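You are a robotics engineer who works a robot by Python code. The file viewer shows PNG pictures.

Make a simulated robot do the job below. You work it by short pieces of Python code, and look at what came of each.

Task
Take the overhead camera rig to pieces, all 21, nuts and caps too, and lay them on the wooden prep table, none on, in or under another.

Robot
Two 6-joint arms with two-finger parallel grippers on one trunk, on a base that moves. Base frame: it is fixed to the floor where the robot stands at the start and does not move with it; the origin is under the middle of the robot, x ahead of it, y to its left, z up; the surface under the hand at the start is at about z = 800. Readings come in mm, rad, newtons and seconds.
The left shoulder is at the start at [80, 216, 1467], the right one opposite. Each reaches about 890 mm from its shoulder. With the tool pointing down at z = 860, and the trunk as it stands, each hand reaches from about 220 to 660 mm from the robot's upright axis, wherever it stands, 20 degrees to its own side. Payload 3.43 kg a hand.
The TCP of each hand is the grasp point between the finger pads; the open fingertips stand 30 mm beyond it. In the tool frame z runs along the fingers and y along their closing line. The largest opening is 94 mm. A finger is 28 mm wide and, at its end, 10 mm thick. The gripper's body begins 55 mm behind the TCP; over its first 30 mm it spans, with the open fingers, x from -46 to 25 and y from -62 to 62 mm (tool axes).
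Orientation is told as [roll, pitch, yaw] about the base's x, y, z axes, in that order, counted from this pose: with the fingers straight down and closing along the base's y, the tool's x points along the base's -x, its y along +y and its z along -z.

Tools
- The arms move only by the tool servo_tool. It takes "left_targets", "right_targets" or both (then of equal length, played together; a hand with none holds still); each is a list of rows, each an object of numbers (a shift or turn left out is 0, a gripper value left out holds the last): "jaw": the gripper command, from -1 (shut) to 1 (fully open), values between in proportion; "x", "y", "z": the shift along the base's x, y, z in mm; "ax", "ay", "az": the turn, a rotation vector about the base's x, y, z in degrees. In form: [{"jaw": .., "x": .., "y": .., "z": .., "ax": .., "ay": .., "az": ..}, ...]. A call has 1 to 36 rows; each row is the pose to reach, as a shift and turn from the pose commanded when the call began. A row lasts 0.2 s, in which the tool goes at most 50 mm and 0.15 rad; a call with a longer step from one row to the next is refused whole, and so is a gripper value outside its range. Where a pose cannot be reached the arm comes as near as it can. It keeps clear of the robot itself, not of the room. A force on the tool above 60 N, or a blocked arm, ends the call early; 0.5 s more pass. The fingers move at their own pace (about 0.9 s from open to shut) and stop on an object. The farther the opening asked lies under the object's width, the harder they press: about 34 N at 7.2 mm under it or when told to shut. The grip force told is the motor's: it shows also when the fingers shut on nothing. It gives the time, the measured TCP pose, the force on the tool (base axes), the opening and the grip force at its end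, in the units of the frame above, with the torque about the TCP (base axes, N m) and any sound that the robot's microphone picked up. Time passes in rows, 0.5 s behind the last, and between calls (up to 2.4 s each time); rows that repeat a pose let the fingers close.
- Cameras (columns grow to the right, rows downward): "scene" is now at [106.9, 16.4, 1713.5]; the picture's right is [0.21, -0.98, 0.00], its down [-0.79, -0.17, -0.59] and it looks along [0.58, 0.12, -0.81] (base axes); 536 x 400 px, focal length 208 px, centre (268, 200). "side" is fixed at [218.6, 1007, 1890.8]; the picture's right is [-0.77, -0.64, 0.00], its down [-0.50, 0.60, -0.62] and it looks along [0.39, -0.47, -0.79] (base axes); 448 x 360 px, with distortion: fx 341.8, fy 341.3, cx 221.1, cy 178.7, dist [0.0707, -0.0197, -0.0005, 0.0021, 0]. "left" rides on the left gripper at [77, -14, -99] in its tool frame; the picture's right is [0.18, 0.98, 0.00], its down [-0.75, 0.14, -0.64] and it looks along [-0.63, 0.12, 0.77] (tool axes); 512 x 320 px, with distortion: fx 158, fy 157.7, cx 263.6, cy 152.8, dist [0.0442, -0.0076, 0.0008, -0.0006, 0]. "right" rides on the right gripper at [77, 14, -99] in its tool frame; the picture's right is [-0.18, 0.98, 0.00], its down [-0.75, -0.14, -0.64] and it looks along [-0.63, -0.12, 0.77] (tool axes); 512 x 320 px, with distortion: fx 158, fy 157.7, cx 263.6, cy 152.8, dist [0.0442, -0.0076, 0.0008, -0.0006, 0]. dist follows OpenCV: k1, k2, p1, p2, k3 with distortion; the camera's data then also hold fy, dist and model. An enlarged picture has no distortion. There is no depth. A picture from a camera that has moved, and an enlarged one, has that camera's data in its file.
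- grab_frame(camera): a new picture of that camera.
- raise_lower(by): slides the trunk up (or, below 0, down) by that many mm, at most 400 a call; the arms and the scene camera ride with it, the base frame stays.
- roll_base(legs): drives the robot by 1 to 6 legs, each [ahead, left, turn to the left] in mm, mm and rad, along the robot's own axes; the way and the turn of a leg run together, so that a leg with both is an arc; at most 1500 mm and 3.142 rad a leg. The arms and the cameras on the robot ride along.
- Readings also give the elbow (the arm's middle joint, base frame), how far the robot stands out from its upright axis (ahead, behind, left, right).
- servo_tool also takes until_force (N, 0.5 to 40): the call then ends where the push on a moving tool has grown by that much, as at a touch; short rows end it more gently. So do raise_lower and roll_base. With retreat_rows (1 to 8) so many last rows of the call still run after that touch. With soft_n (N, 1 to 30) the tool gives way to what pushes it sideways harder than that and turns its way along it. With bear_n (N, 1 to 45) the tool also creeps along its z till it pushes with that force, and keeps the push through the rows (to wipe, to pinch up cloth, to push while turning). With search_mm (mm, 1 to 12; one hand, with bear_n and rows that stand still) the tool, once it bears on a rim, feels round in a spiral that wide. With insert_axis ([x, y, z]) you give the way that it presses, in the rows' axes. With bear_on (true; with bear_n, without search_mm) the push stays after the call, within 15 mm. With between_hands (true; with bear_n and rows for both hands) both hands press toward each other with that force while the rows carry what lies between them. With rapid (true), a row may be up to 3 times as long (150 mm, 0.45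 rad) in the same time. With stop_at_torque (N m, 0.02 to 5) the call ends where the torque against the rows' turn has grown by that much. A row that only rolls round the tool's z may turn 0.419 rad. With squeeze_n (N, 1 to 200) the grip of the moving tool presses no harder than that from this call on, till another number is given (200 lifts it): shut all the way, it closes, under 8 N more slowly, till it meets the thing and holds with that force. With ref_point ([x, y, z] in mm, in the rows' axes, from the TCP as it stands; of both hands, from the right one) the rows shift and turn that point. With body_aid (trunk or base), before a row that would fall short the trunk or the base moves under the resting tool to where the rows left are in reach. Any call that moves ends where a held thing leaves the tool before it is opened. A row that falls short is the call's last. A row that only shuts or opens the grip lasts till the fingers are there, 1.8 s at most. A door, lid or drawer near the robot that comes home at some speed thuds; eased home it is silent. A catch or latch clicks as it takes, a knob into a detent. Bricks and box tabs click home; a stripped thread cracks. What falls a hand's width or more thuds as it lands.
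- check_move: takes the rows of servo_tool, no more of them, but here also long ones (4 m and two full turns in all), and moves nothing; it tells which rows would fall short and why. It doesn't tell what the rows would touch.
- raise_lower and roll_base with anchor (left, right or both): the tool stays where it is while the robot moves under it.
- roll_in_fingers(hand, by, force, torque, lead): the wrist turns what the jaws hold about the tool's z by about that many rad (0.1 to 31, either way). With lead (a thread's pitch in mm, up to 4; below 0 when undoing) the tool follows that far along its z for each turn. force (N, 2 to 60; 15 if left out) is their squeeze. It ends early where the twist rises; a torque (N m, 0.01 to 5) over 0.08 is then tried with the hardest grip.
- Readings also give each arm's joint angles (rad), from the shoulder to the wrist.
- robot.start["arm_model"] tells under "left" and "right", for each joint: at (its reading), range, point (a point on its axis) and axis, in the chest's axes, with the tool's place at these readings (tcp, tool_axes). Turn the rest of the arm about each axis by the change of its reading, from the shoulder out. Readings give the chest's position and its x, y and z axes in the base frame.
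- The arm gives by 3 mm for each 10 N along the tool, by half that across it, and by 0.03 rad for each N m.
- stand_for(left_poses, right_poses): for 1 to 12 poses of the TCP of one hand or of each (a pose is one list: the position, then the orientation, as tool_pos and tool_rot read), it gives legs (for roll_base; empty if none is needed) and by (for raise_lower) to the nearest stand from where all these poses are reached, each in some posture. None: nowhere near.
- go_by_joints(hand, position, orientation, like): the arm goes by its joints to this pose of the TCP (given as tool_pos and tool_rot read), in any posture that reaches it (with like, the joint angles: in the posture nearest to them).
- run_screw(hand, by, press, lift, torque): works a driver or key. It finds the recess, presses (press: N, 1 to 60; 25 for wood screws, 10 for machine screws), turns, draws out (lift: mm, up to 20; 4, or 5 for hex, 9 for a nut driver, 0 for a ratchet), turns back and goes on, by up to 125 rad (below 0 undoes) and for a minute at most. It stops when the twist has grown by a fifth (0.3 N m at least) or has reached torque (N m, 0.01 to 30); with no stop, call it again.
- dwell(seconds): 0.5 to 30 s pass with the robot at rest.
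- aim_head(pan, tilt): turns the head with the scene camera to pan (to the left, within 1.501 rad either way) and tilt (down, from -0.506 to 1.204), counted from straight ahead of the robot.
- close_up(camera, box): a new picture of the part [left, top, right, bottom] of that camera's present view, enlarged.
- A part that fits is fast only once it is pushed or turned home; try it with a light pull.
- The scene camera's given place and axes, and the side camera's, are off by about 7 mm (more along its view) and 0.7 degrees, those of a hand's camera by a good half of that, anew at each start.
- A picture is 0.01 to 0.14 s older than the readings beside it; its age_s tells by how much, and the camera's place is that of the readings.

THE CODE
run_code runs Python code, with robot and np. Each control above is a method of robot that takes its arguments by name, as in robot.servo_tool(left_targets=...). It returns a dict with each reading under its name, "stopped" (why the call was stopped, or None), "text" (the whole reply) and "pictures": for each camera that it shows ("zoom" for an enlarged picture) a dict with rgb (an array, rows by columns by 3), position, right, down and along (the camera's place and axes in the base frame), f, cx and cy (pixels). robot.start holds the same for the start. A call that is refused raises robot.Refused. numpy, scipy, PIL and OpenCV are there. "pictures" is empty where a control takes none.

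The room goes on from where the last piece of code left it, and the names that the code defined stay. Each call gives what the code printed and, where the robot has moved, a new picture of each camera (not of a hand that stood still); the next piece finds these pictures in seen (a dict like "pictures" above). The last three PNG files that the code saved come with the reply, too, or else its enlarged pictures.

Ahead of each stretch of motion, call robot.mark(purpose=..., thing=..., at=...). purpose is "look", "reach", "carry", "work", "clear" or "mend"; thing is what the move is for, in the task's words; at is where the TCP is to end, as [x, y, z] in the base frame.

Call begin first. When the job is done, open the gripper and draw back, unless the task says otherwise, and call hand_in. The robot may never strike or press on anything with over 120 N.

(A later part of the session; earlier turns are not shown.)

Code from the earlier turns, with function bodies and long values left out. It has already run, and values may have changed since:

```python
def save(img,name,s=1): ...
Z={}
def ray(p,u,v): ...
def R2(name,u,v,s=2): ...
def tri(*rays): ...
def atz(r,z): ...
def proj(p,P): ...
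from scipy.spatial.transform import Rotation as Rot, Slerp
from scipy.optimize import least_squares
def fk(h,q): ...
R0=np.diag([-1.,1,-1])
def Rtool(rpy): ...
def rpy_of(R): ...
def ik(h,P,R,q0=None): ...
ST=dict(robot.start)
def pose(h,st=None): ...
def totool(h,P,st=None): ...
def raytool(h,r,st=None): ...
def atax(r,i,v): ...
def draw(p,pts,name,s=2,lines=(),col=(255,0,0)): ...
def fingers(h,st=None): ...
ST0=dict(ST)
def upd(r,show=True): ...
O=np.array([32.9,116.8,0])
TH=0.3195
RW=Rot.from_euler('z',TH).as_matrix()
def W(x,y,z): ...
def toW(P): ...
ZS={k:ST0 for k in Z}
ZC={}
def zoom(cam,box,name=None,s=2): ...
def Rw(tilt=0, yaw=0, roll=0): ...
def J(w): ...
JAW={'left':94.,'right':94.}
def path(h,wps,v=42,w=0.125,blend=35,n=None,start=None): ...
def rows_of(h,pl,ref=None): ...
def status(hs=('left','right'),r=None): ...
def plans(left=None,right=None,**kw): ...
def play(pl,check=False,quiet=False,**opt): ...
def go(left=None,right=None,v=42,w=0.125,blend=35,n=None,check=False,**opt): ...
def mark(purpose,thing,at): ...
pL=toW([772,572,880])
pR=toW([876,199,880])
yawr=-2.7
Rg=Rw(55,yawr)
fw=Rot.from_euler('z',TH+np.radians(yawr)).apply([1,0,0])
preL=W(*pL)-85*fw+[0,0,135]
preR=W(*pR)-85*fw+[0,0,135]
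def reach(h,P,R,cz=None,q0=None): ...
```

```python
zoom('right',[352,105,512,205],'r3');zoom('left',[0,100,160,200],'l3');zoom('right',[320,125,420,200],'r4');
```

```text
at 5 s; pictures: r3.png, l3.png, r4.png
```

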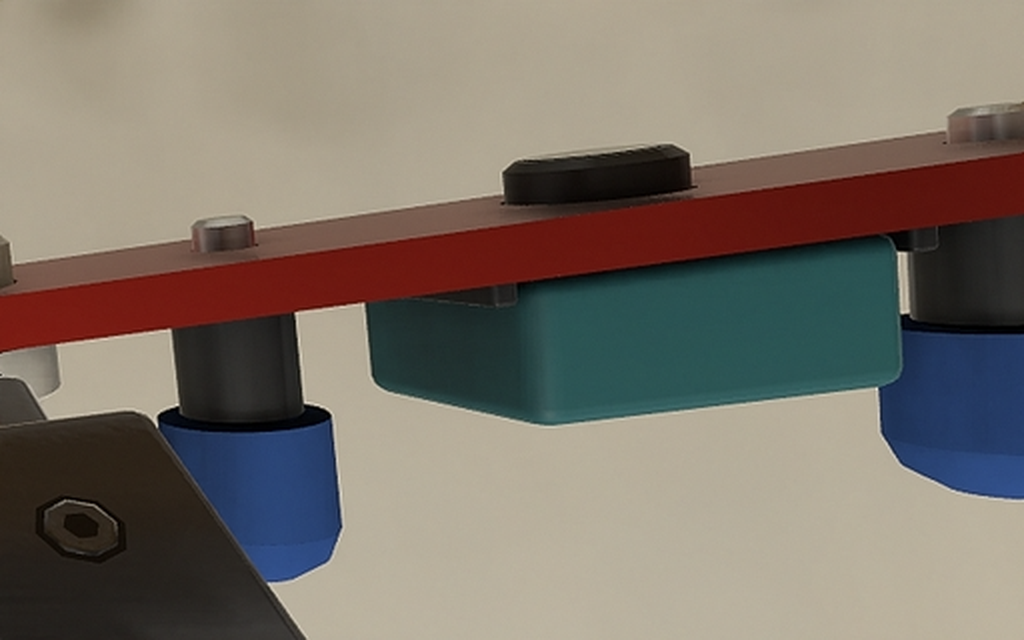

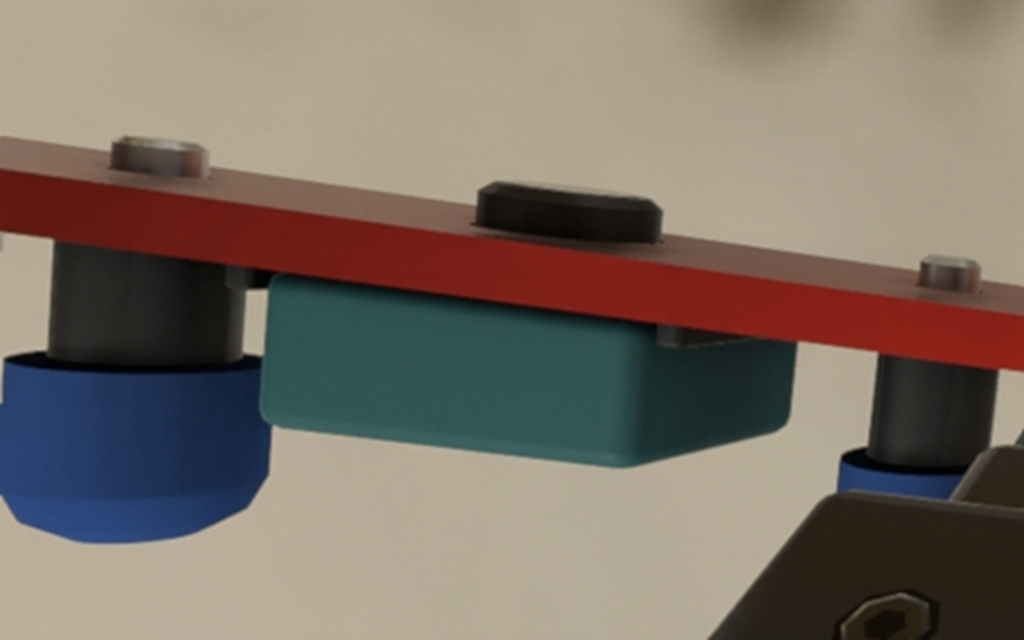

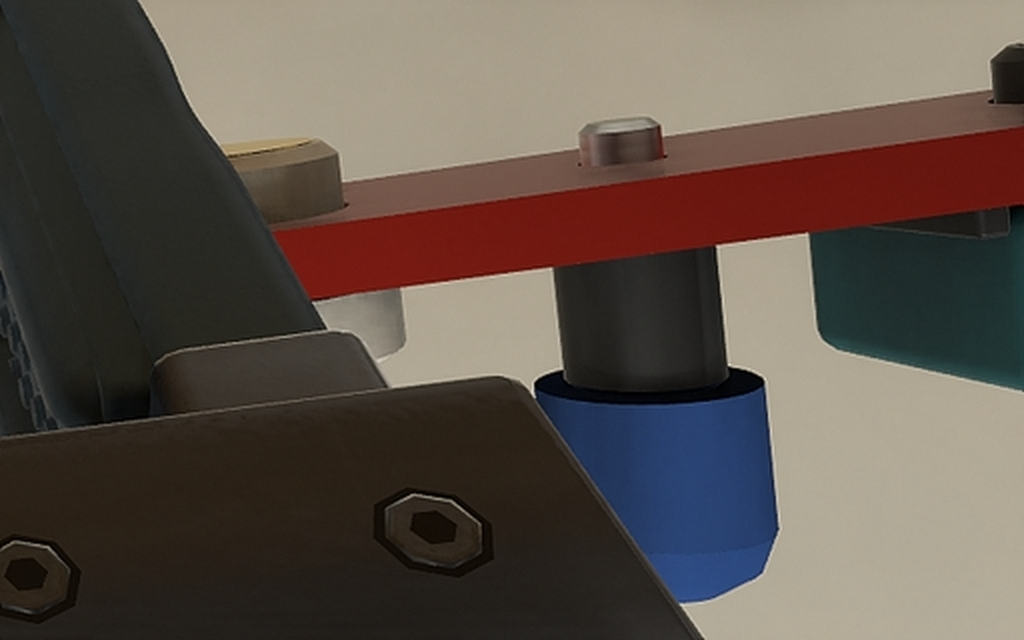

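```python
zoom('left',[80,150,400,300],'l4')
OBS={
'nutL':[('a',228,418),('d',314,489),('a1',191,140)],'nutR':[('c',689,365),('e',571,110),('b1',680,220)],
'capL':[('a',479,227),('d',438,139),('a1',373,67)],'capR':[('c',366,194),('e',471,117),('b1',532,93),('a1',1026,186)],
'bFLt':[('a',145,540),('d',370,616),('a1',128,201),('l2',549,548)],'bFLb':[('a',158,571),('d',373,643),('a1',129,219),('l2',552,524)],
'bFRt':[('c',779,478),('e',664,132),('b1',717,294),('r2',529,543)],'bFRb':[('c',778,511),('b1',709,312),('r2',526,518)],
'bBRt':[('c',769,349),('b1',721,217)],
's2Lo':[('a',296,747),('f',411,287),('a1',162,326),('l2',557,345),('g',118,102)],'s2Li':[('a',395,742),('f',452,226),('a1',216,335),('l2',496,335),('g',211,98)],
's2Ri':[('c',652,691),('e',590,366),('b1',588,388),('r2',582,330),('h',570,49)],'s2Ro':[('c',748,688),('e',618,324),('b1',644,397),('r2',521,342),('h',662,46)],
's1Lo':[('g',199,280),('f',434,422),('l2',585,165)],'s1Li':[('l2',524,154),('a1',221,444)],
's1Ri':[('h',578,229),('i',410,100),('r2',556,148),('b1',550,483)],'s1Ro':[('r2',494,161),('b1',603,492),('h',665,226)],
'lBL':[('g',532,231),('f',295,320),('a1',346,437),('l2',459,79)],'lBR':[('h',457,195),('a1',942,558),('b1',456,431),('r2',609,75)],
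'lFL':[('g',461,642),('f',749,491),('a1',259,688)],'lFR':[('h',465,600),('i',545,387)],
'cFL':[('b',312,395),('e',307,540),('a1',614,221)],'cFR':[('b',510,389),('e',378,441),('a1',733,242)],'cBL':[('b',322,307),('e',208,509),('a1',629,168)],'cBR':[('b',517,301),('e',280,409),('a1',746,187)],
'tFR':[('m',590,456),('n',529,391)],'tBL':[('o',535,376),('l',140,408)],
}
```

```text
at 5 s; pictures: l4.png
```

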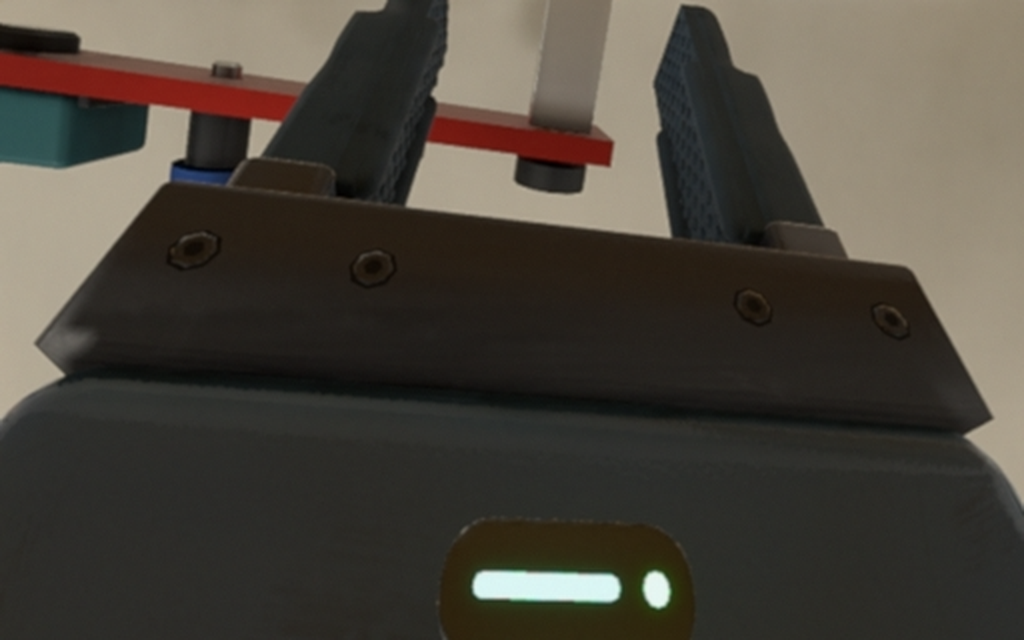

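```python
# tool points: (pic,u,v,hand,kind,sx,sy)
TOBS=[('r',103,521,'right','so',1,-1),('r',245,505,'right','si',1,-1),('r',631,460,'right','si',1,1),('r',810,440,'right','so',1,1),
('l4',194,249,'left','so',1,-1),('l4',373,267,'left','si',1,-1),('l4',753,306,'left','si',1,1),('l4',891,320,'left','so',1,1),
('p',402,371,'right','so',1,1),('p',507,388,'right','si',1,1),
('p',357,378,'right','rc',1,1),('n',379,386,'right','rc',1,1),('r',848,374,'right','rc',1,1),('r',78,470,'right','rc',1,-1),('n',184,298,'right','rc',-1,1),
('l4',165,183,'left','rc',1,-1),('l4',909,267,'left','rc',1,1),('q',300,444,'left','rc',1,1),('c1',393,533,'left','rc',1,1),('q',148,348,'left','rc',-1,1),('c1',198,460,'left','rc',-1,1),
('r',264,208,'right','ft',1,-1),('r',653,139,'right','ft',1,1),('r',302,290,'right','ft',-1,-1),('r',652,236,'right','ft',-1,1),
('r2',414,385,'right','ft',1,-1),('r2',632,346,'right','ft',1,1),('r2',441,456,'right','ft',-1,-1),
('l2',389,348,'left','ft',1,-1),('l2',620,389,'left','ft',1,1),('l2',593,463,'left','ft',-1,1),('p',330,535,'right','ft',1,1),('n',412,423,'right','ft',1,-1)]
CAL={c:np.zeros(6) for c in('scene','side','left','right')}
def corr(p,cam,cal=None):
    c=(cal or CAL)[cam]; A=np.array([p['right'],p['down'],p['along']]).T
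    A2=A@Rot.from_rotvec(c[3:]/1000).as_matrix(); q=dict(p)
    q.update(position=p['position']+A@c[:3],right=A2[:,0],down=A2[:,1],along=A2[:,2]); return q
def C(name): return corr(Z[name],ZC[name])
def R2(name,u,v,s=2): return ray(C(name),(u+.5)/s-.5,(v+.5)/s-.5)
TP0=dict(so=[24,38,-60],si=[24,22,-60],rc=[24,45,-55],ft=[13.5,0,29.5])
PT={}
KNOWN=[]  # (func(PT)->residual list)
def BA(verbose=True):
    global TP
    names=list(OBS); cams=list(CAL); kinds=list(TP0)
    x0=np.r_[np.concatenate([CAL[c] for c in cams]),np.concatenate([TP0[k] for k in kinds]),np.concatenate([tri(*[R2(*o) for o in OBS[k]])[0] for k in names])]
    pics=sorted({o[0] for k in names for o in OBS[k]}|{o[0] for o in TOBS})
    def un(x): return {c:x[6*i:6*i+6] for i,c in enumerate(cams)},{k:x[24+3*i:27+3*i] for i,k in enumerate(kinds)},{k:x[36+3*i:39+3*i] for i,k in enumerate(names)}
    def e(p,P,u,v):
        d=(P-p['position'])@p['along']; return (proj(p,P)-[(u+.5)/2-.5,(v+.5)/2-.5])/p['f']*d
    def f(x,lab=None):
        cal,tp,pt=un(x); cp={k:corr(Z[k],ZC[k],cal) for k in pics}; r=[]
        for k in names:
            for o in OBS[k]:
                r.append(e(cp[o[0]],pt[k],o[1],o[2])/0.6)
                if lab is not None: lab.append((k,o[0],r[-1]*.6))
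        for pic,u,v,h,k,sx,sy in TOBS:
            p,R=pose(h,ZS[pic]); t=tp[k].copy()
            if k=='ft': t[1]+=ZS[pic][h+'_gripper_width']/2
            sg=0.3 if ZC[pic]==h and k!='ft' else 0.7
            r.append(e(cp[pic],p+R@(t*[sx,sy,1]),u,v)/sg)
            if lab is not None: lab.append((k,pic,r[-1]*sg))
        for c in cams: r.append(cal[c]/(np.array([5,5,8,8,8,8])*(1 if c in('scene','side') else .55)))
        r.append((tp['ft']-TP0['ft'])/[.7,.5,.5]); r.append([(tp['rc'][2]+55)/1,(tp['so'][0]-tp['si'][0])/.1,(tp['so'][2]-tp['si'][2])/.1])
        for g in (['lBL','lBR','lFL','lFR'],['nutL','nutR'],['capL','capR'],['bFLt','bFRt','bBRt'],['s2Lo','s2Li','s2Ri','s2Ro'],['tFR','tBL']):
            zz=np.array([pt[k][2] for k in g]); r.append((zz-zz.mean())/(1 if g[0]=='tFR' else .3))
        for fn in KNOWN: r.append(fn(pt))
        return np.concatenate(r)
    s=least_squares(f,x0,max_nfev=12); cal,TP,pt=un(s.x); CAL.update(cal); PT.update(pt)
    lab=[]; f(s.x,lab); print('rms',np.sqrt(np.mean(s.fun**2)),[(a,b,c) for a,b,c in lab if np.linalg.norm(c)>1.2]); print(CAL,TP)
BA()
for k in PT: print(k,toW(PT[k]))
```

```text
rms 0.47576211698418636 []
{'scene': array([10.8,  4.8,  8.5,  2.3,  0.5, -7.9]), 'side': array([-1.7,  0.7,  7.7,  3.3, -0.2,  2.1]), 'left': array([ 3.8, -0.4,  2.4,  1.9,  7.5,  1.5]), 'right': array([-0.8, -0.2, -3.2, -4.9, -4.7,  4.8])} {'so': array([ 23.8,  39.6, -64. ]), 'si': array([ 23.8,  21.7, -64. ]), 'rc': array([ 23.4,  47.2, -55.6]), 'ft': array([13.3,  0.8, 29.4])}
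nutL [ 849.2  208.1 1058.3]
nutR [ 830.3 -180.3 1058.4]
capL [ 845.9  135.2 1109.3]
capR [ 833.8 -107.8 1109.2]
bFLt [ 826.1  228.5 1043.1]
bFLb [ 826.1  228.7 1033.6]
bFRt [ 806.1 -199.2 1043. ]
bFRb [ 805.8 -198.9 1033.1]
bBRt [ 853.  -201.5 1043.1]
s2Lo [837.1 220.7 965.4]
s2Li [836.3 196.8 965.4]
s2Ri [ 818.4 -167.7  965.4]
s2Ro [ 817.5 -191.8  965.4]
s1Lo [837.5 220.5 897.5]
s1Li [837.8 196.7 897.5]
s1Ri [ 818.1 -167.7  897.6]
s1Ro [ 818.7 -192.   896.3]
lBL [926.3 156.1 818.8]
lBR [ 912.2 -135.3  818.8]
lFL [765.9 163.2 818.8]
lFR [ 751.8 -127.8  818.8]
cFL [ 825.6   36.8 1070.9]
cFR [ 823.4   -8.4 1070.7]
cBL [ 856.5   35.7 1071.2]
cBR [ 854.5   -9.7 1071.3]
tFR [ 278.2 -543.8  800.2]
tBL [976.1 646.3 800.1]
at 5 s; pictures: none, as the robot has not moved
```

```python
pL=np.array([849.2,208.3,872]); pR=np.array([830.2,-180.2,872]); Rg=Rw(55,-2.8)
gL=W(*pL)-12*Rg[:,2]; gR=W(*pR)-12*Rg[:,2]
print(reach('left',gL,Rg,1326))
mark('reach','overhead camera rig posts',gL)
r=upd(robot.raise_lower(by=-140),False); status(r=r)
r=go([(gL,Rg,60)],[(gR,Rg,60)],v=25)
def box(c,sx,sy,z0,z1,yaw=0):
    Rz=Rot.from_euler('z',yaw,degrees=True).as_matrix(); q=[(-1,-1),(-1,1),(1,1),(1,-1),(-1,-1)]
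    f=lambda a,b,z: W(*(np.array([c[0],c[1],z])+Rz@[a*sx/2,b*sy/2,0]))
    return [[f(a,b,z) for a,b in q] for z in (z0,z1)]+[[f(a,b,z0),f(a,b,z1)] for a,b in q[:4]]
zoom('left',[130,30,390,200],'l5');zoom('right',[130,30,390,200],'r5')
draw(C('l5'),[],'l5.png',lines=box(pL,24,24,829.5,897.5,-2.8));draw(C('r5'),[],'r5.png',lines=box(pR,24,24,829.5,897.5,-2.8))
print(toW(gL),toW(gR))
```

```text
([0.0, 0.83, 0.0, 0.49, 0.12, -0.37, -0.14], np.float64(0.0))
left W[757.5 203.8 875.5] rpy[ -0.4 -54.7  -2.1] F[ 0.2 -0.3  0.8] T[0.01, 0.01, -0.04] w60.1 g0.1 chest1326.1 t7.5
right W[ 741.7 -183.5  873.2] rpy[ -0.2 -54.9  -2.4] F[0.3 0.  0.7] T[-0.05, 0.01, 0.0] w60.1 g0.1 chest1326.1 t7.5
left W[837.4 208.  879.1] rpy[ -0.2 -55.3  -3. ] F[0.1 0.2 0.2] T[-0.03, -0.0, 0.0] w60.1 g0.0 chest1326.1 t9.0
right W[ 820.8 -181.7  876.4] rpy[  0.5 -54.8  -3.5] F[0.4 0.5 0.6] T[0.0, 0.01, 0.03] w60.1 g0.1 chest1326.1 t9.0
  STOP: None ["left joints allow a turn about the tool's z of: [2.793, -3.142]", "right joints allow a turn about the tool's z of: [2.618, -3.316]"]
[839.4 208.8 878.9] [ 820.4 -179.7  878.9]
at 9 s; pictures: scene, right, left, side, l5.png, r5.png
```

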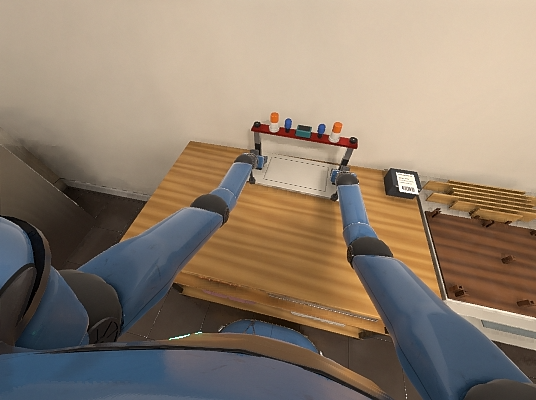

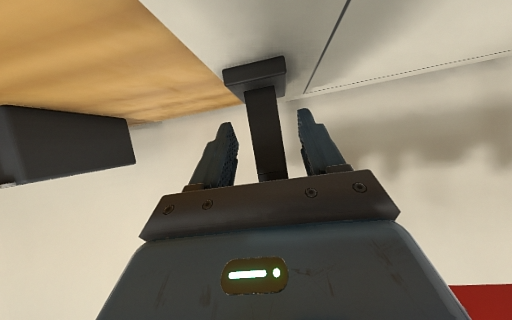

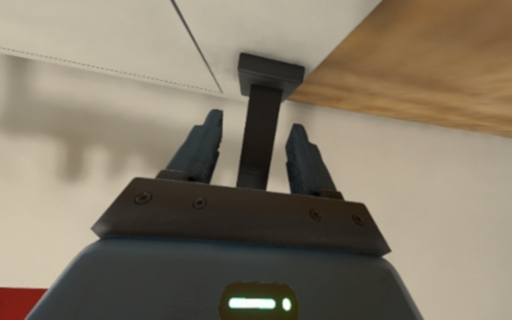

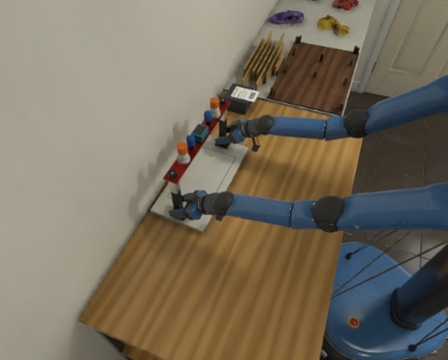

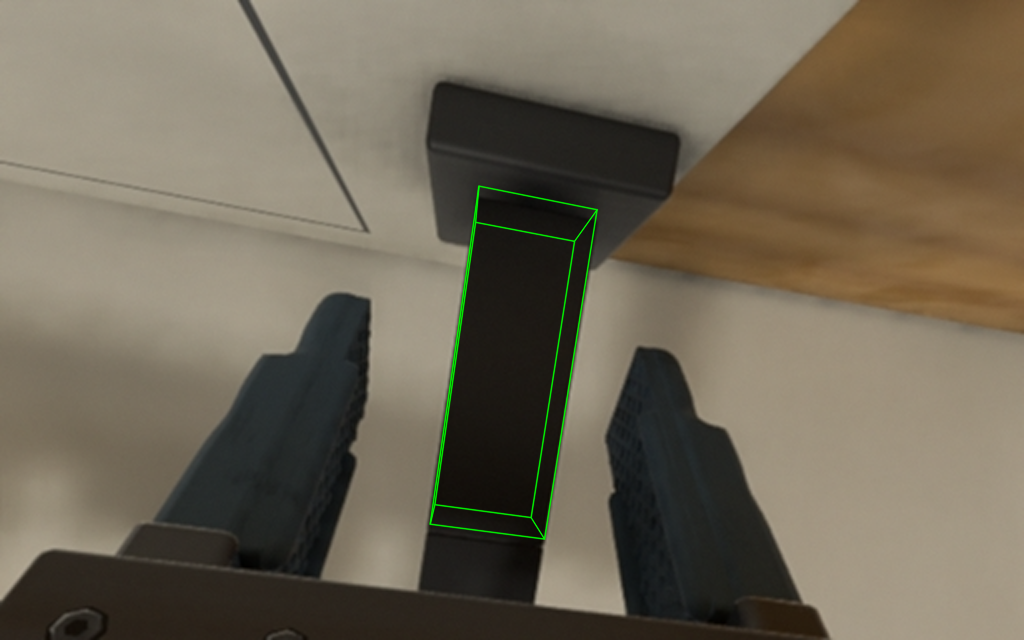

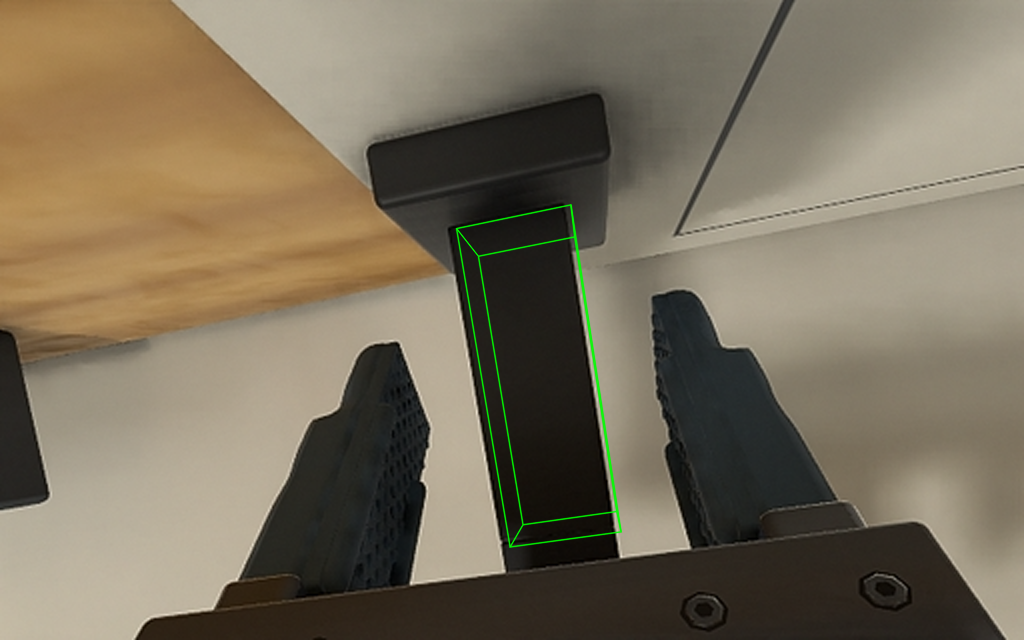

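```python
def grip(left=None,right=None,quiet=False,**opt):
    d={h:w for h,w in (('left',left),('right',right)) if w is not None}
    r=robot.servo_tool(**{h+'_targets':[dict(jaw=J(w))] for h,w in d.items()},**opt); upd(r,False); JAW.update(d)
    if not quiet or r['stopped']: status(list(d),r)
    return r
def dW(x=0,y=0,z=0): return RW@np.array([x,y,z],float)
def status(hs=('left','right'),r=None):
    for h in hs:
        p,R=pose(h); e=Rot.from_matrix(RW.T@R@R0).as_euler('xyz',degrees=True)
        print(f"{h} W{toW(p)} rpy{e} F{RW.T@np.array(ST[h+'_wrist_force'])} T{np.round(RW.T@np.array(ST[h+'_wrist_torque']),2).tolist()} w{ST[h+'_gripper_width']} g{ST[h+'_grip_force']} chest{ST['chest position'][2]} t{ST['t']}")
    if r is not None:
        known=('t:','left_','right_','trunk travel','robot x','stands out','chest ','head pan','at ','left joints allow','right joints allow')
        ex=[l for l in r['text'].split('\n') if not l.startswith(known)]
        if r['stopped'] or ex: print('  STOP:',r['stopped'],ex)
grip(0,0)
mark('carry','overhead camera rig',W(662,199.5,879))
r=go([(pose('left')[0]+dW(-20),None)],[(pose('right')[0]+dW(-20),None)],v=5,until_force=25)
```

```text
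left W[837.9 208.9 879.4] rpy[  0.4 -55.1  -3.4] F[-0.4 -0.2  1.7] T[-0.03, -0.02, 0.03] w28.8 g33.8 chest1327.0 t10.4
right W[ 820.5 -181.   877.2] rpy[  0.5 -55.1  -3.1] F[1.5 3.7 0.2] T[-0.01, -0.09, 0.02] w28.3 g33.7 chest1327.0 t10.4
left W[824.9 208.4 879.2] rpy[  0.3 -55.2  -3.4] F[11.7  2.7  2.8] T[-0.08, 0.07, -0.12] w28.8 g34.2 chest1326.8 t12.1
right W[ 806.7 -180.6  876.5] rpy[  0.5 -55.   -3.6] F[9.8 1.6 0.1] T[-0.0, 0.05, -0.18] w28.3 g33.8 chest1326.8 t12.1
at 12 s; pictures: scene, right, left, side
```

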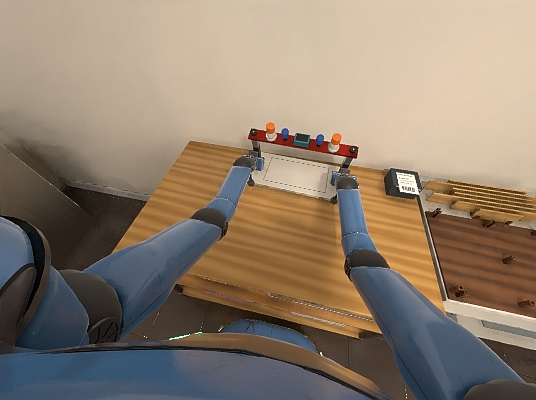

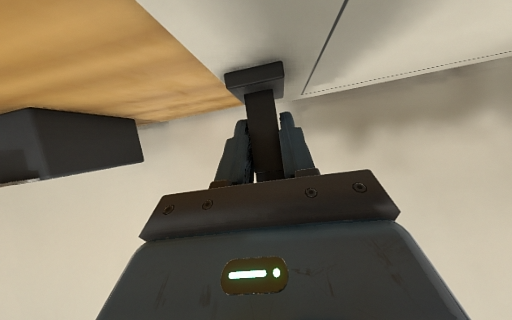

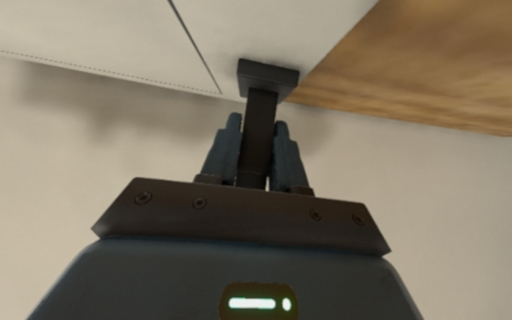

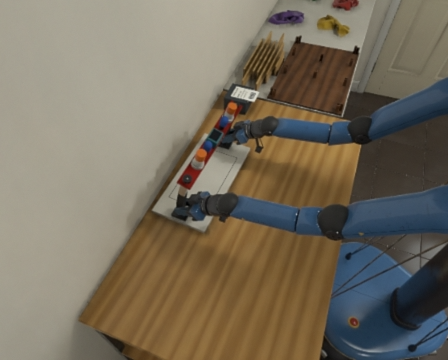

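```python
zoom('side',[145,160,225,235],'a2');zoom('side',[140,85,280,235],'b2');zoom('right',[130,30,390,200],'r6')
```

```text
at 12 s; pictures: a2.png, b2.png, r6.png
```

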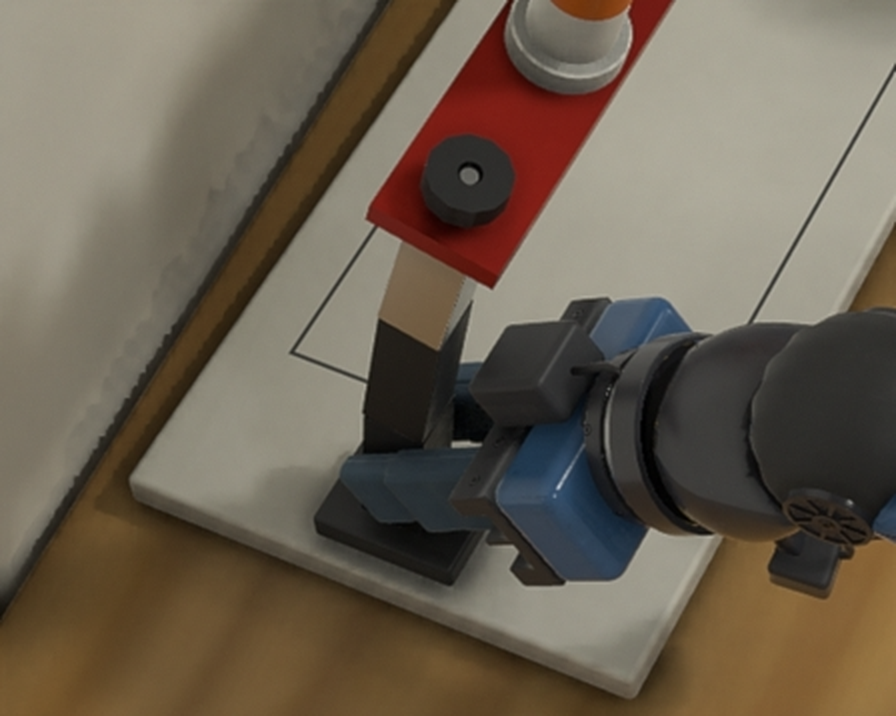

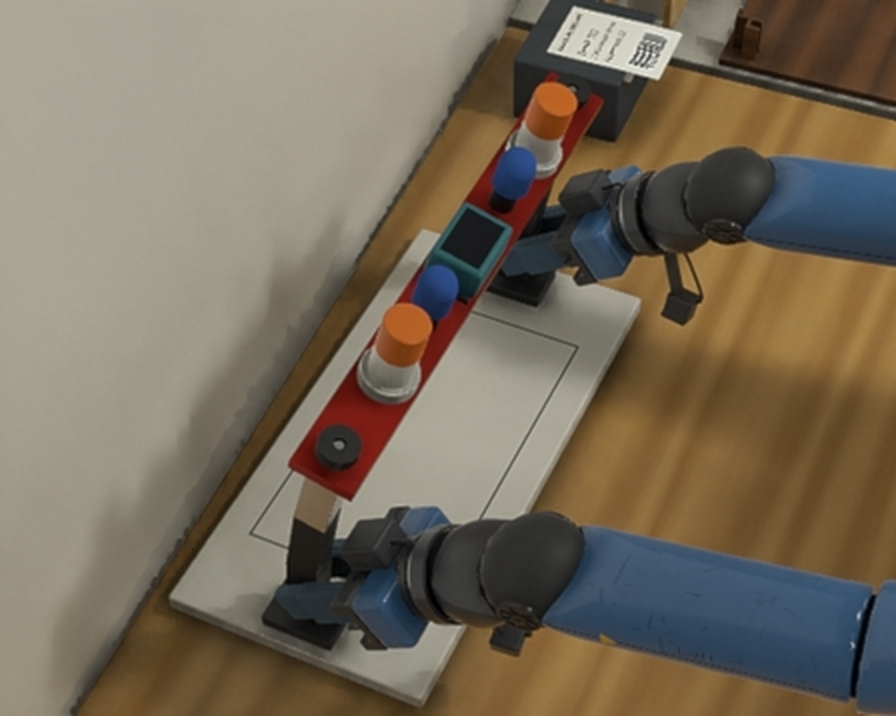

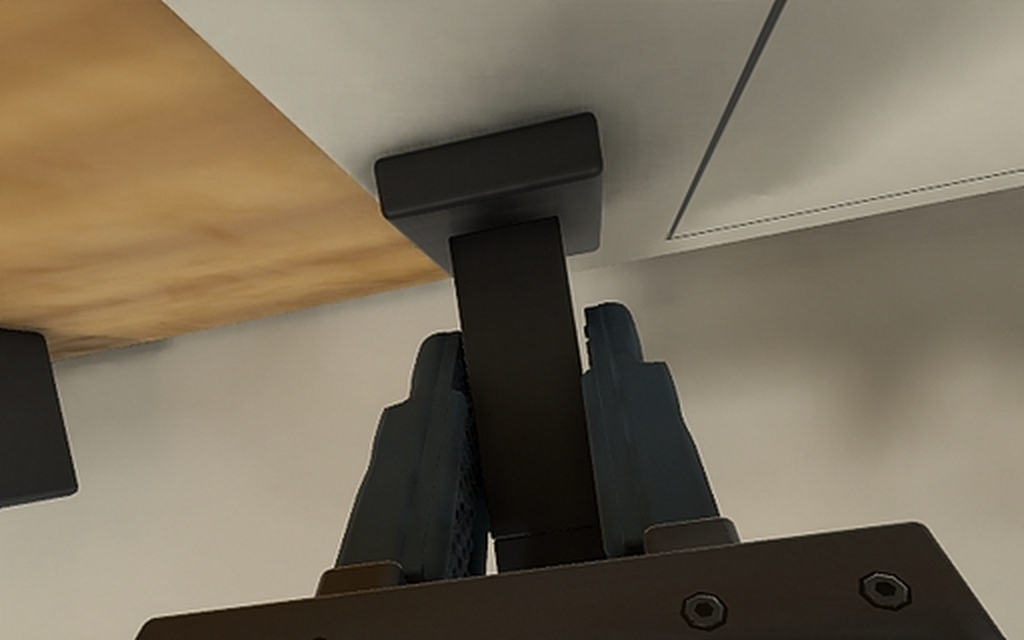

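```python
print('lBL',toW(atz(R2('a2',292,352),818.8)),toW(PT['lBL']))
print('lFR',toW(atz(R2('b2',578,347),818.8)),toW(PT['lFR']))
print('nutL',toW(atz(R2('a2',470,173),1054)),toW(PT['nutL']))
r=upd(robot.dwell(seconds=0.5),False) if False else None
```

```text
lBL [921.  154.4 818.8] [926.3 156.1 818.8]
lFR [ 745.2 -128.   818.8] [ 751.8 -127.8  818.8]
nutL [ 797.3  208.5 1054. ] [ 849.2  208.1 1058.3]
at 12 s; pictures: none, as the robot has not moved
```

```python
mark('mend','overhead camera rig posts',W(832,208.4,879))
r=go([(pose('left')[0]+dW(13),None)],[(pose('right')[0]+dW(13),None)],v=4)
zoom('side',[145,160,225,235],'a3');
```

```text
left W[831.  209.5 880. ] rpy[  0.4 -54.9  -3.4] F[-1.9 -1.4  1.4] T[-0.03, 0.07, -0.01] w28.8 g34.1 chest1327.4 t13.5
right W[ 812.8 -180.6  877.5] rpy[  0.3 -54.7  -3.4] F[-3.4 -1.3 -1.1] T[0.01, 0.15, -0.01] w28.3 g34.4 chest1327.4 t13.5
at 14 s; pictures: scene, right, left, side, a3.png
```

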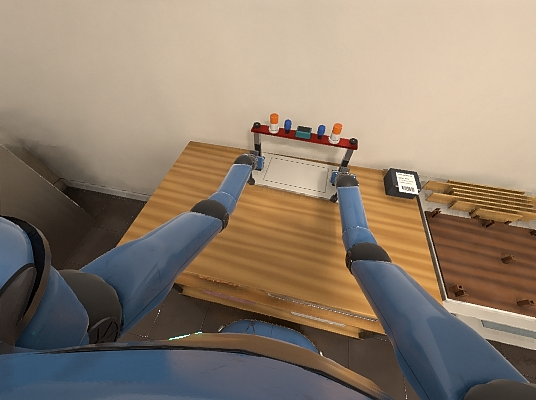

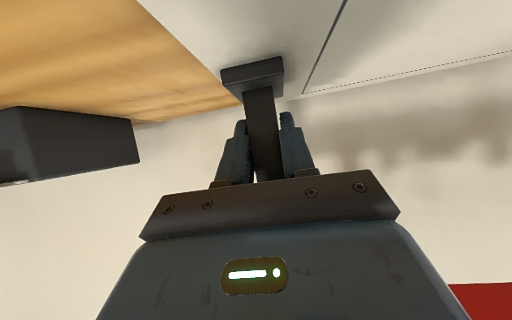

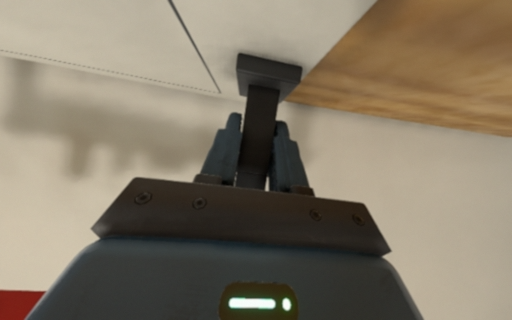

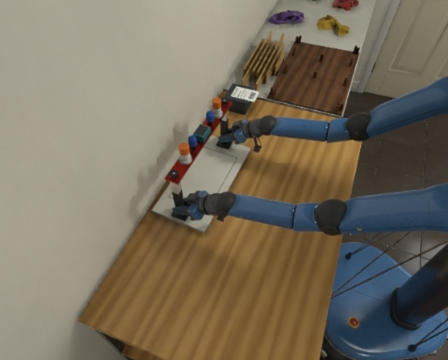

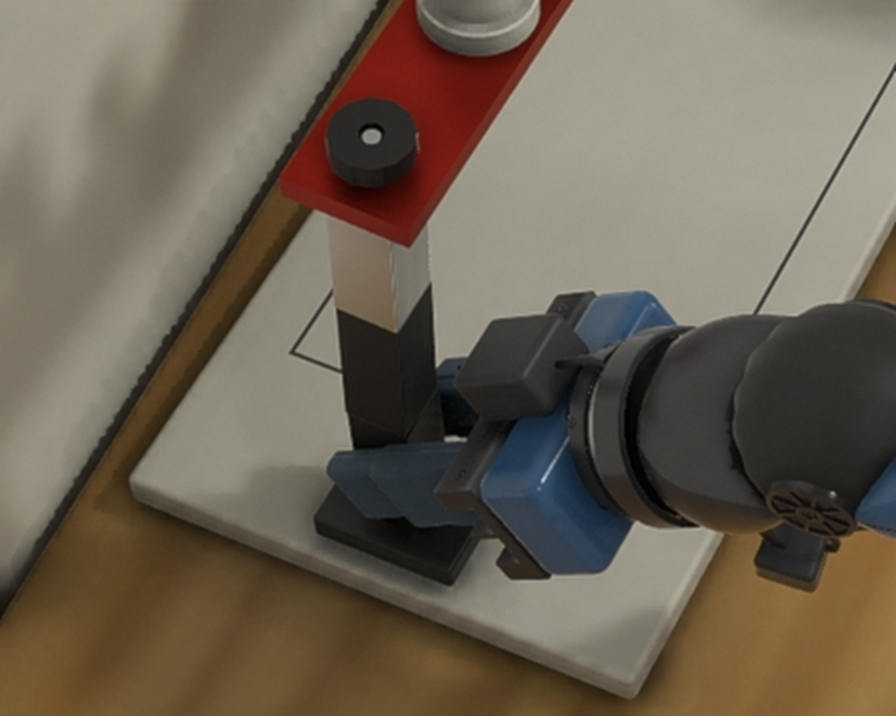

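```python
print('nutL',toW(atz(R2('a3',371,132),1058)))
Rf=Rw(45,-3.0)
fL=W(815,209.3,852.8); fR=W(795.5,-179.5,852.8)
print(reach('left',fL,Rf))
mark('reach','overhead camera rig feet',fL)
grip(66,66)
r=go([(fL+[0,0,3],Rf)],[(fR+[0,0,3],Rf)],v=15,w=0.06)
zoom('left',[130,30,390,200],'l5');zoom('right',[130,30,390,200],'r5');zoom('side',[145,160,225,235],'a3');
```

```text
nutL [ 833.   207.5 1058. ]
([0.0, 0.82, 0.0, 0.52, 0.07, -0.55, -0.1], np.float64(0.0))
left W[832.2 209.2 878.2] rpy[  0.3 -55.   -3.5] F[-0.4  0.7 -0.4] T[0.02, -0.01, -0.02] w66.3 g0.1 chest1327.3 t15.0
right W[ 815.3 -180.4  878.7] rpy[  0.5 -54.8  -3.5] F[ 0.2 -0.7 -0.1] T[0.01, 0.02, 0.0] w66.3 g0.0 chest1327.3 t15.0
left W[813.4 208.3 856.2] rpy[  0.1 -45.3  -2.8] F[ 0.   0.  -0.9] T[0.02, -0.01, 0.01] w66.3 g0.1 chest1327.3 t16.5
right W[ 793.3 -178.9  855. ] rpy[  0.2 -45.1  -3. ] F[0.3 0.5 0.5] T[0.01, -0.01, -0.01] w66.3 g0.1 chest1327.3 t16.5
at 17 s; pictures: scene, right, left, side, l5.png, r5.png, a3.png
```

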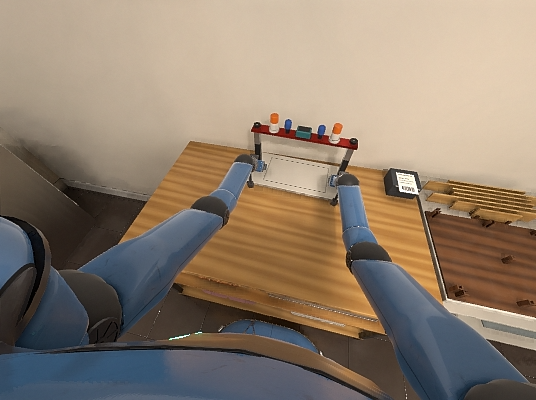

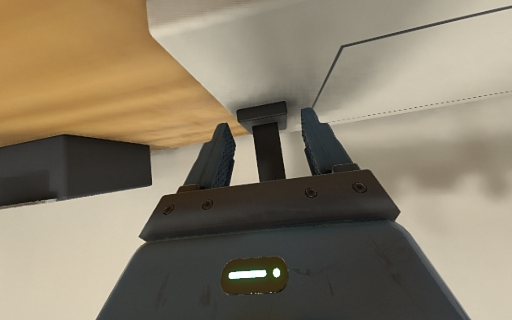

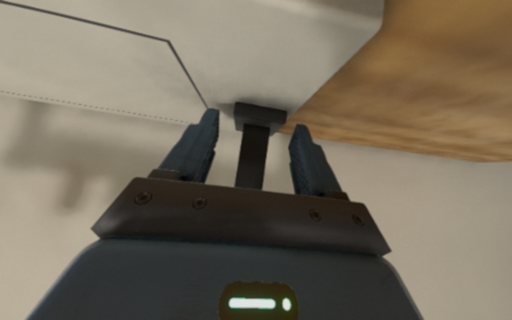

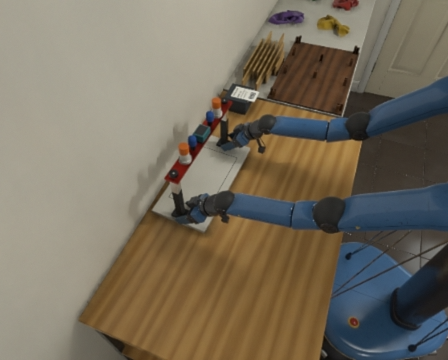

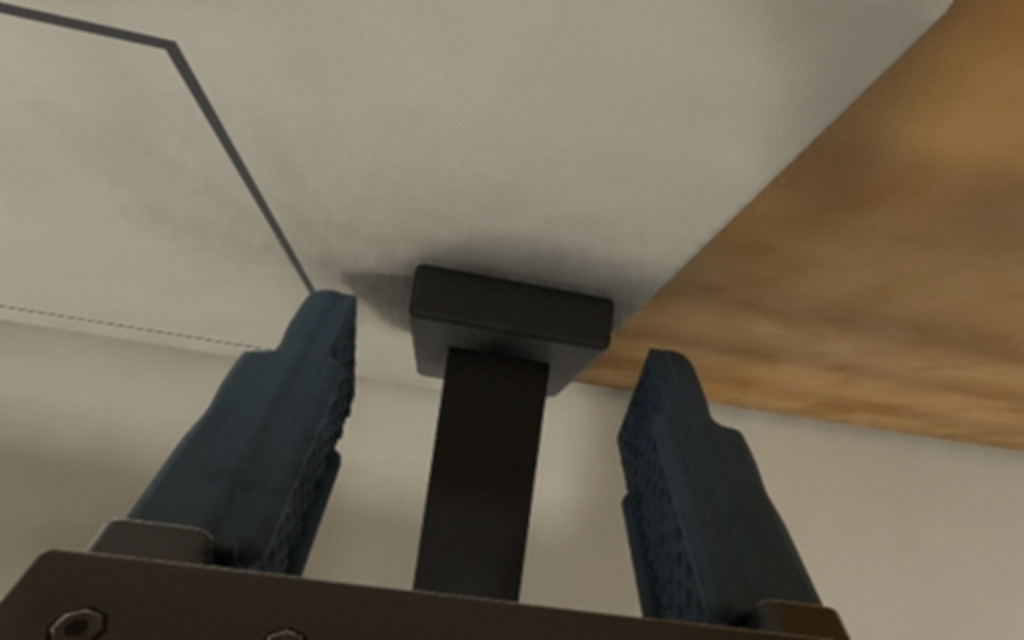

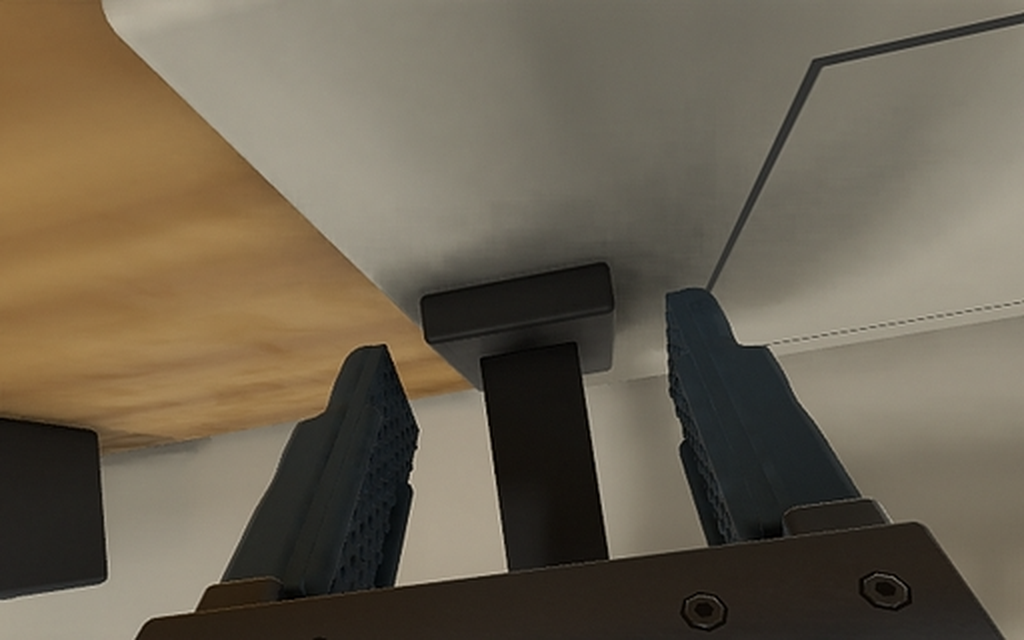

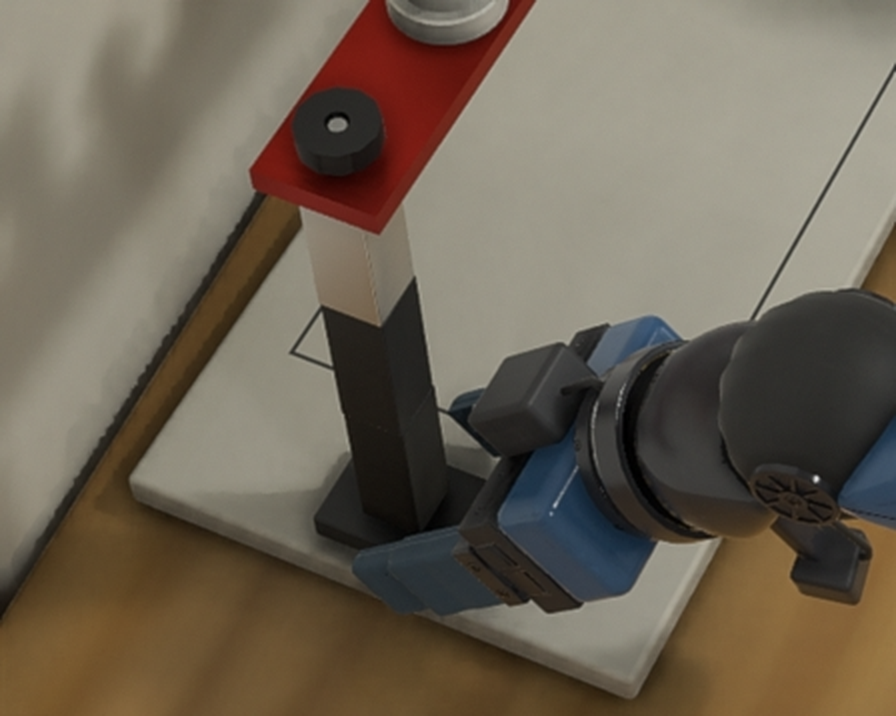

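```python
print('nutL',toW(atz(R2('a3',337,121),1058)))
r=go([(W(818,208.8,851.8),Rf)],[(W(798.5,-179.8,851.8),Rf)],v=5)
grip(0,0)
mark('carry','overhead camera rig',W(647,199.5,852))
g0L=pose('left'); g0R=pose('right')
r=go([(g0L[0]+dW(-25,0,1),None)],[(g0R[0]+dW(-25,0,1),None)],v=6,until_force=25)
zoom('side',[145,160,225,235],'a3');
```

```text
nutL [ 845.4  207.3 1058. ]
left W[818.9 209.9 852. ] rpy[ -0.2 -44.7  -2.6] F[-0.3 -0.1 -0.3] T[-0.03, 0.01, 0.02] w66.3 g0.0 chest1327.3 t17.9
right W[ 797.8 -179.9  852. ] rpy[  0.1 -45.1  -3. ] F[0.5 0.  0.7] T[-0.06, -0.01, 0.0] w66.3 g0.2 chest1327.3 t17.9
left W[818.8 209.5 851. ] rpy[ -0.2 -44.7  -3. ] F[ 0.2 -2.3  0.1] T[0.52, -0.05, 0.78] w43.8 g34.2 chest1327.2 t19.5
right W[ 798.  -179.4  851.6] rpy[ -0.4 -45.1  -2.5] F[-2.6  2.3 -0.6] T[-0.5, -0.14, -0.76] w43.9 g34.2 chest1327.2 t19.5
left W[798.1 210.1 851.7] rpy[ -0.1 -45.1  -3.2] F[ 6.  -3.1 -0.8] T[0.47, -0.3, 0.6] w43.8 g33.6 chest1326.7 t21.2
right W[ 777.1 -180.1  852.6] rpy[ -0.1 -45.3  -3. ] F[ 9.4  3.1 -5. ] T[-0.14, -0.42, -0.57] w43.9 g34.2 chest1326.7 t21.2
at 21 s; pictures: scene, right, left, side, a3.png
```

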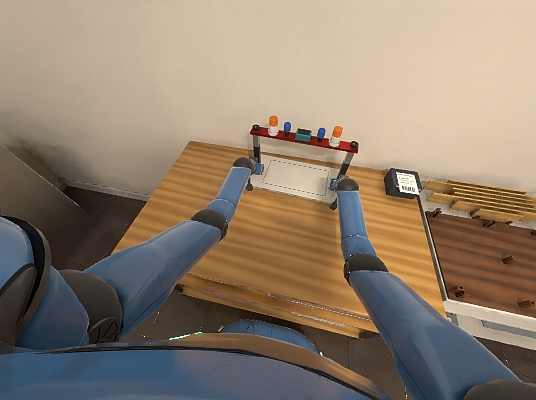

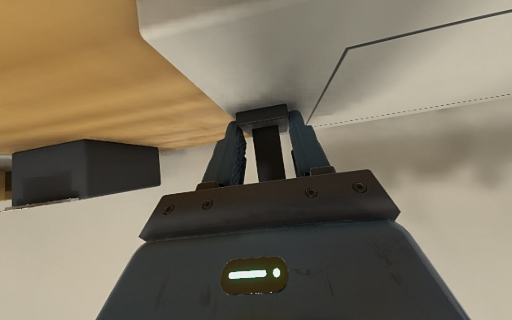

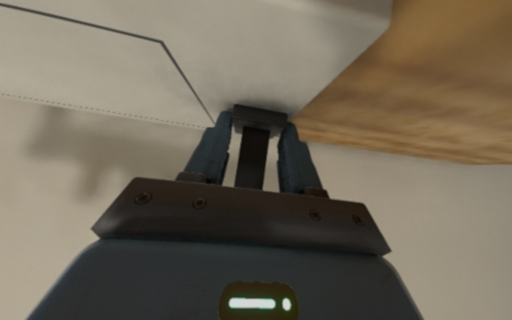

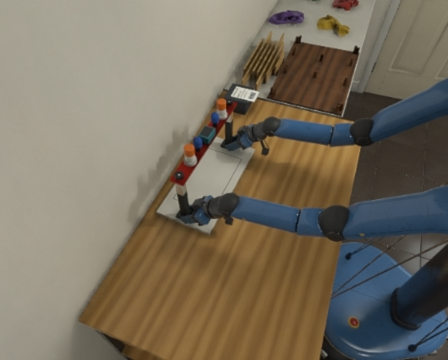

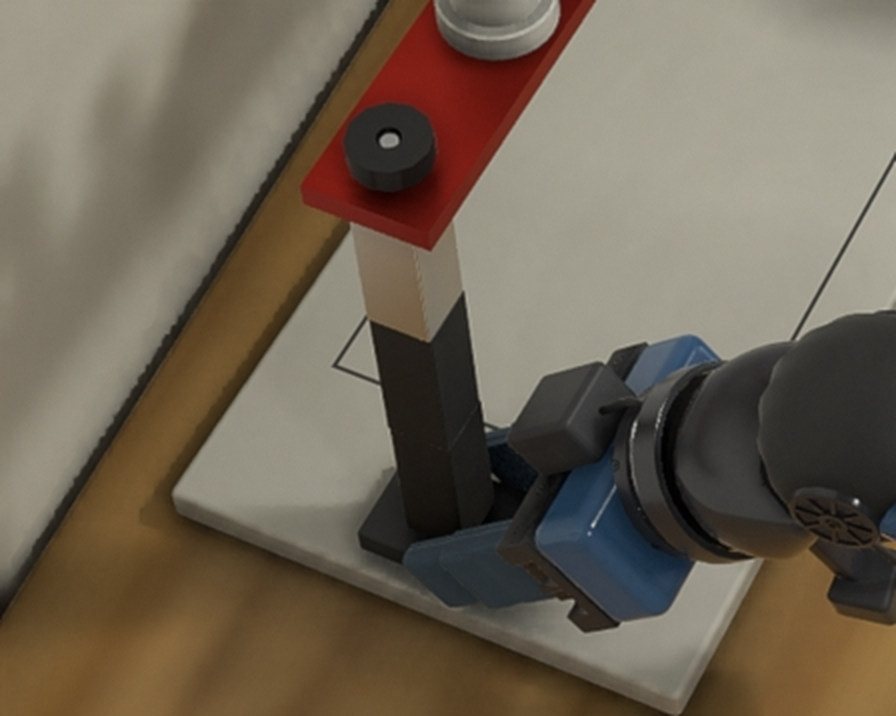

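```python
r=go([(W(648.5,199.8,852.5),Rw(45,-0.2))],[(W(648.5,-190.2,853),Rw(45,-0.1))],v=11)
zoom('side',[160,100,300,250],'a3');zoom('scene',[235,115,385,225],'a4')
```

```text
left W[649.7 199.6 851.9] rpy[ -0.  -45.3  -0.1] F[10.1  2.2 -0.3] T[0.01, 0.12, -0.19] w43.9 g34.2 chest1326.7 t24.9
right W[ 648.  -189.8  851.5] rpy[ -0.  -45.   -0.1] F[ 8.1 -0.  -4.1] T[0.21, 0.17, 0.4] w43.9 g34.3 chest1326.7 t24.9
at 25 s; pictures: scene, right, left, side, a3.png, a4.png
```

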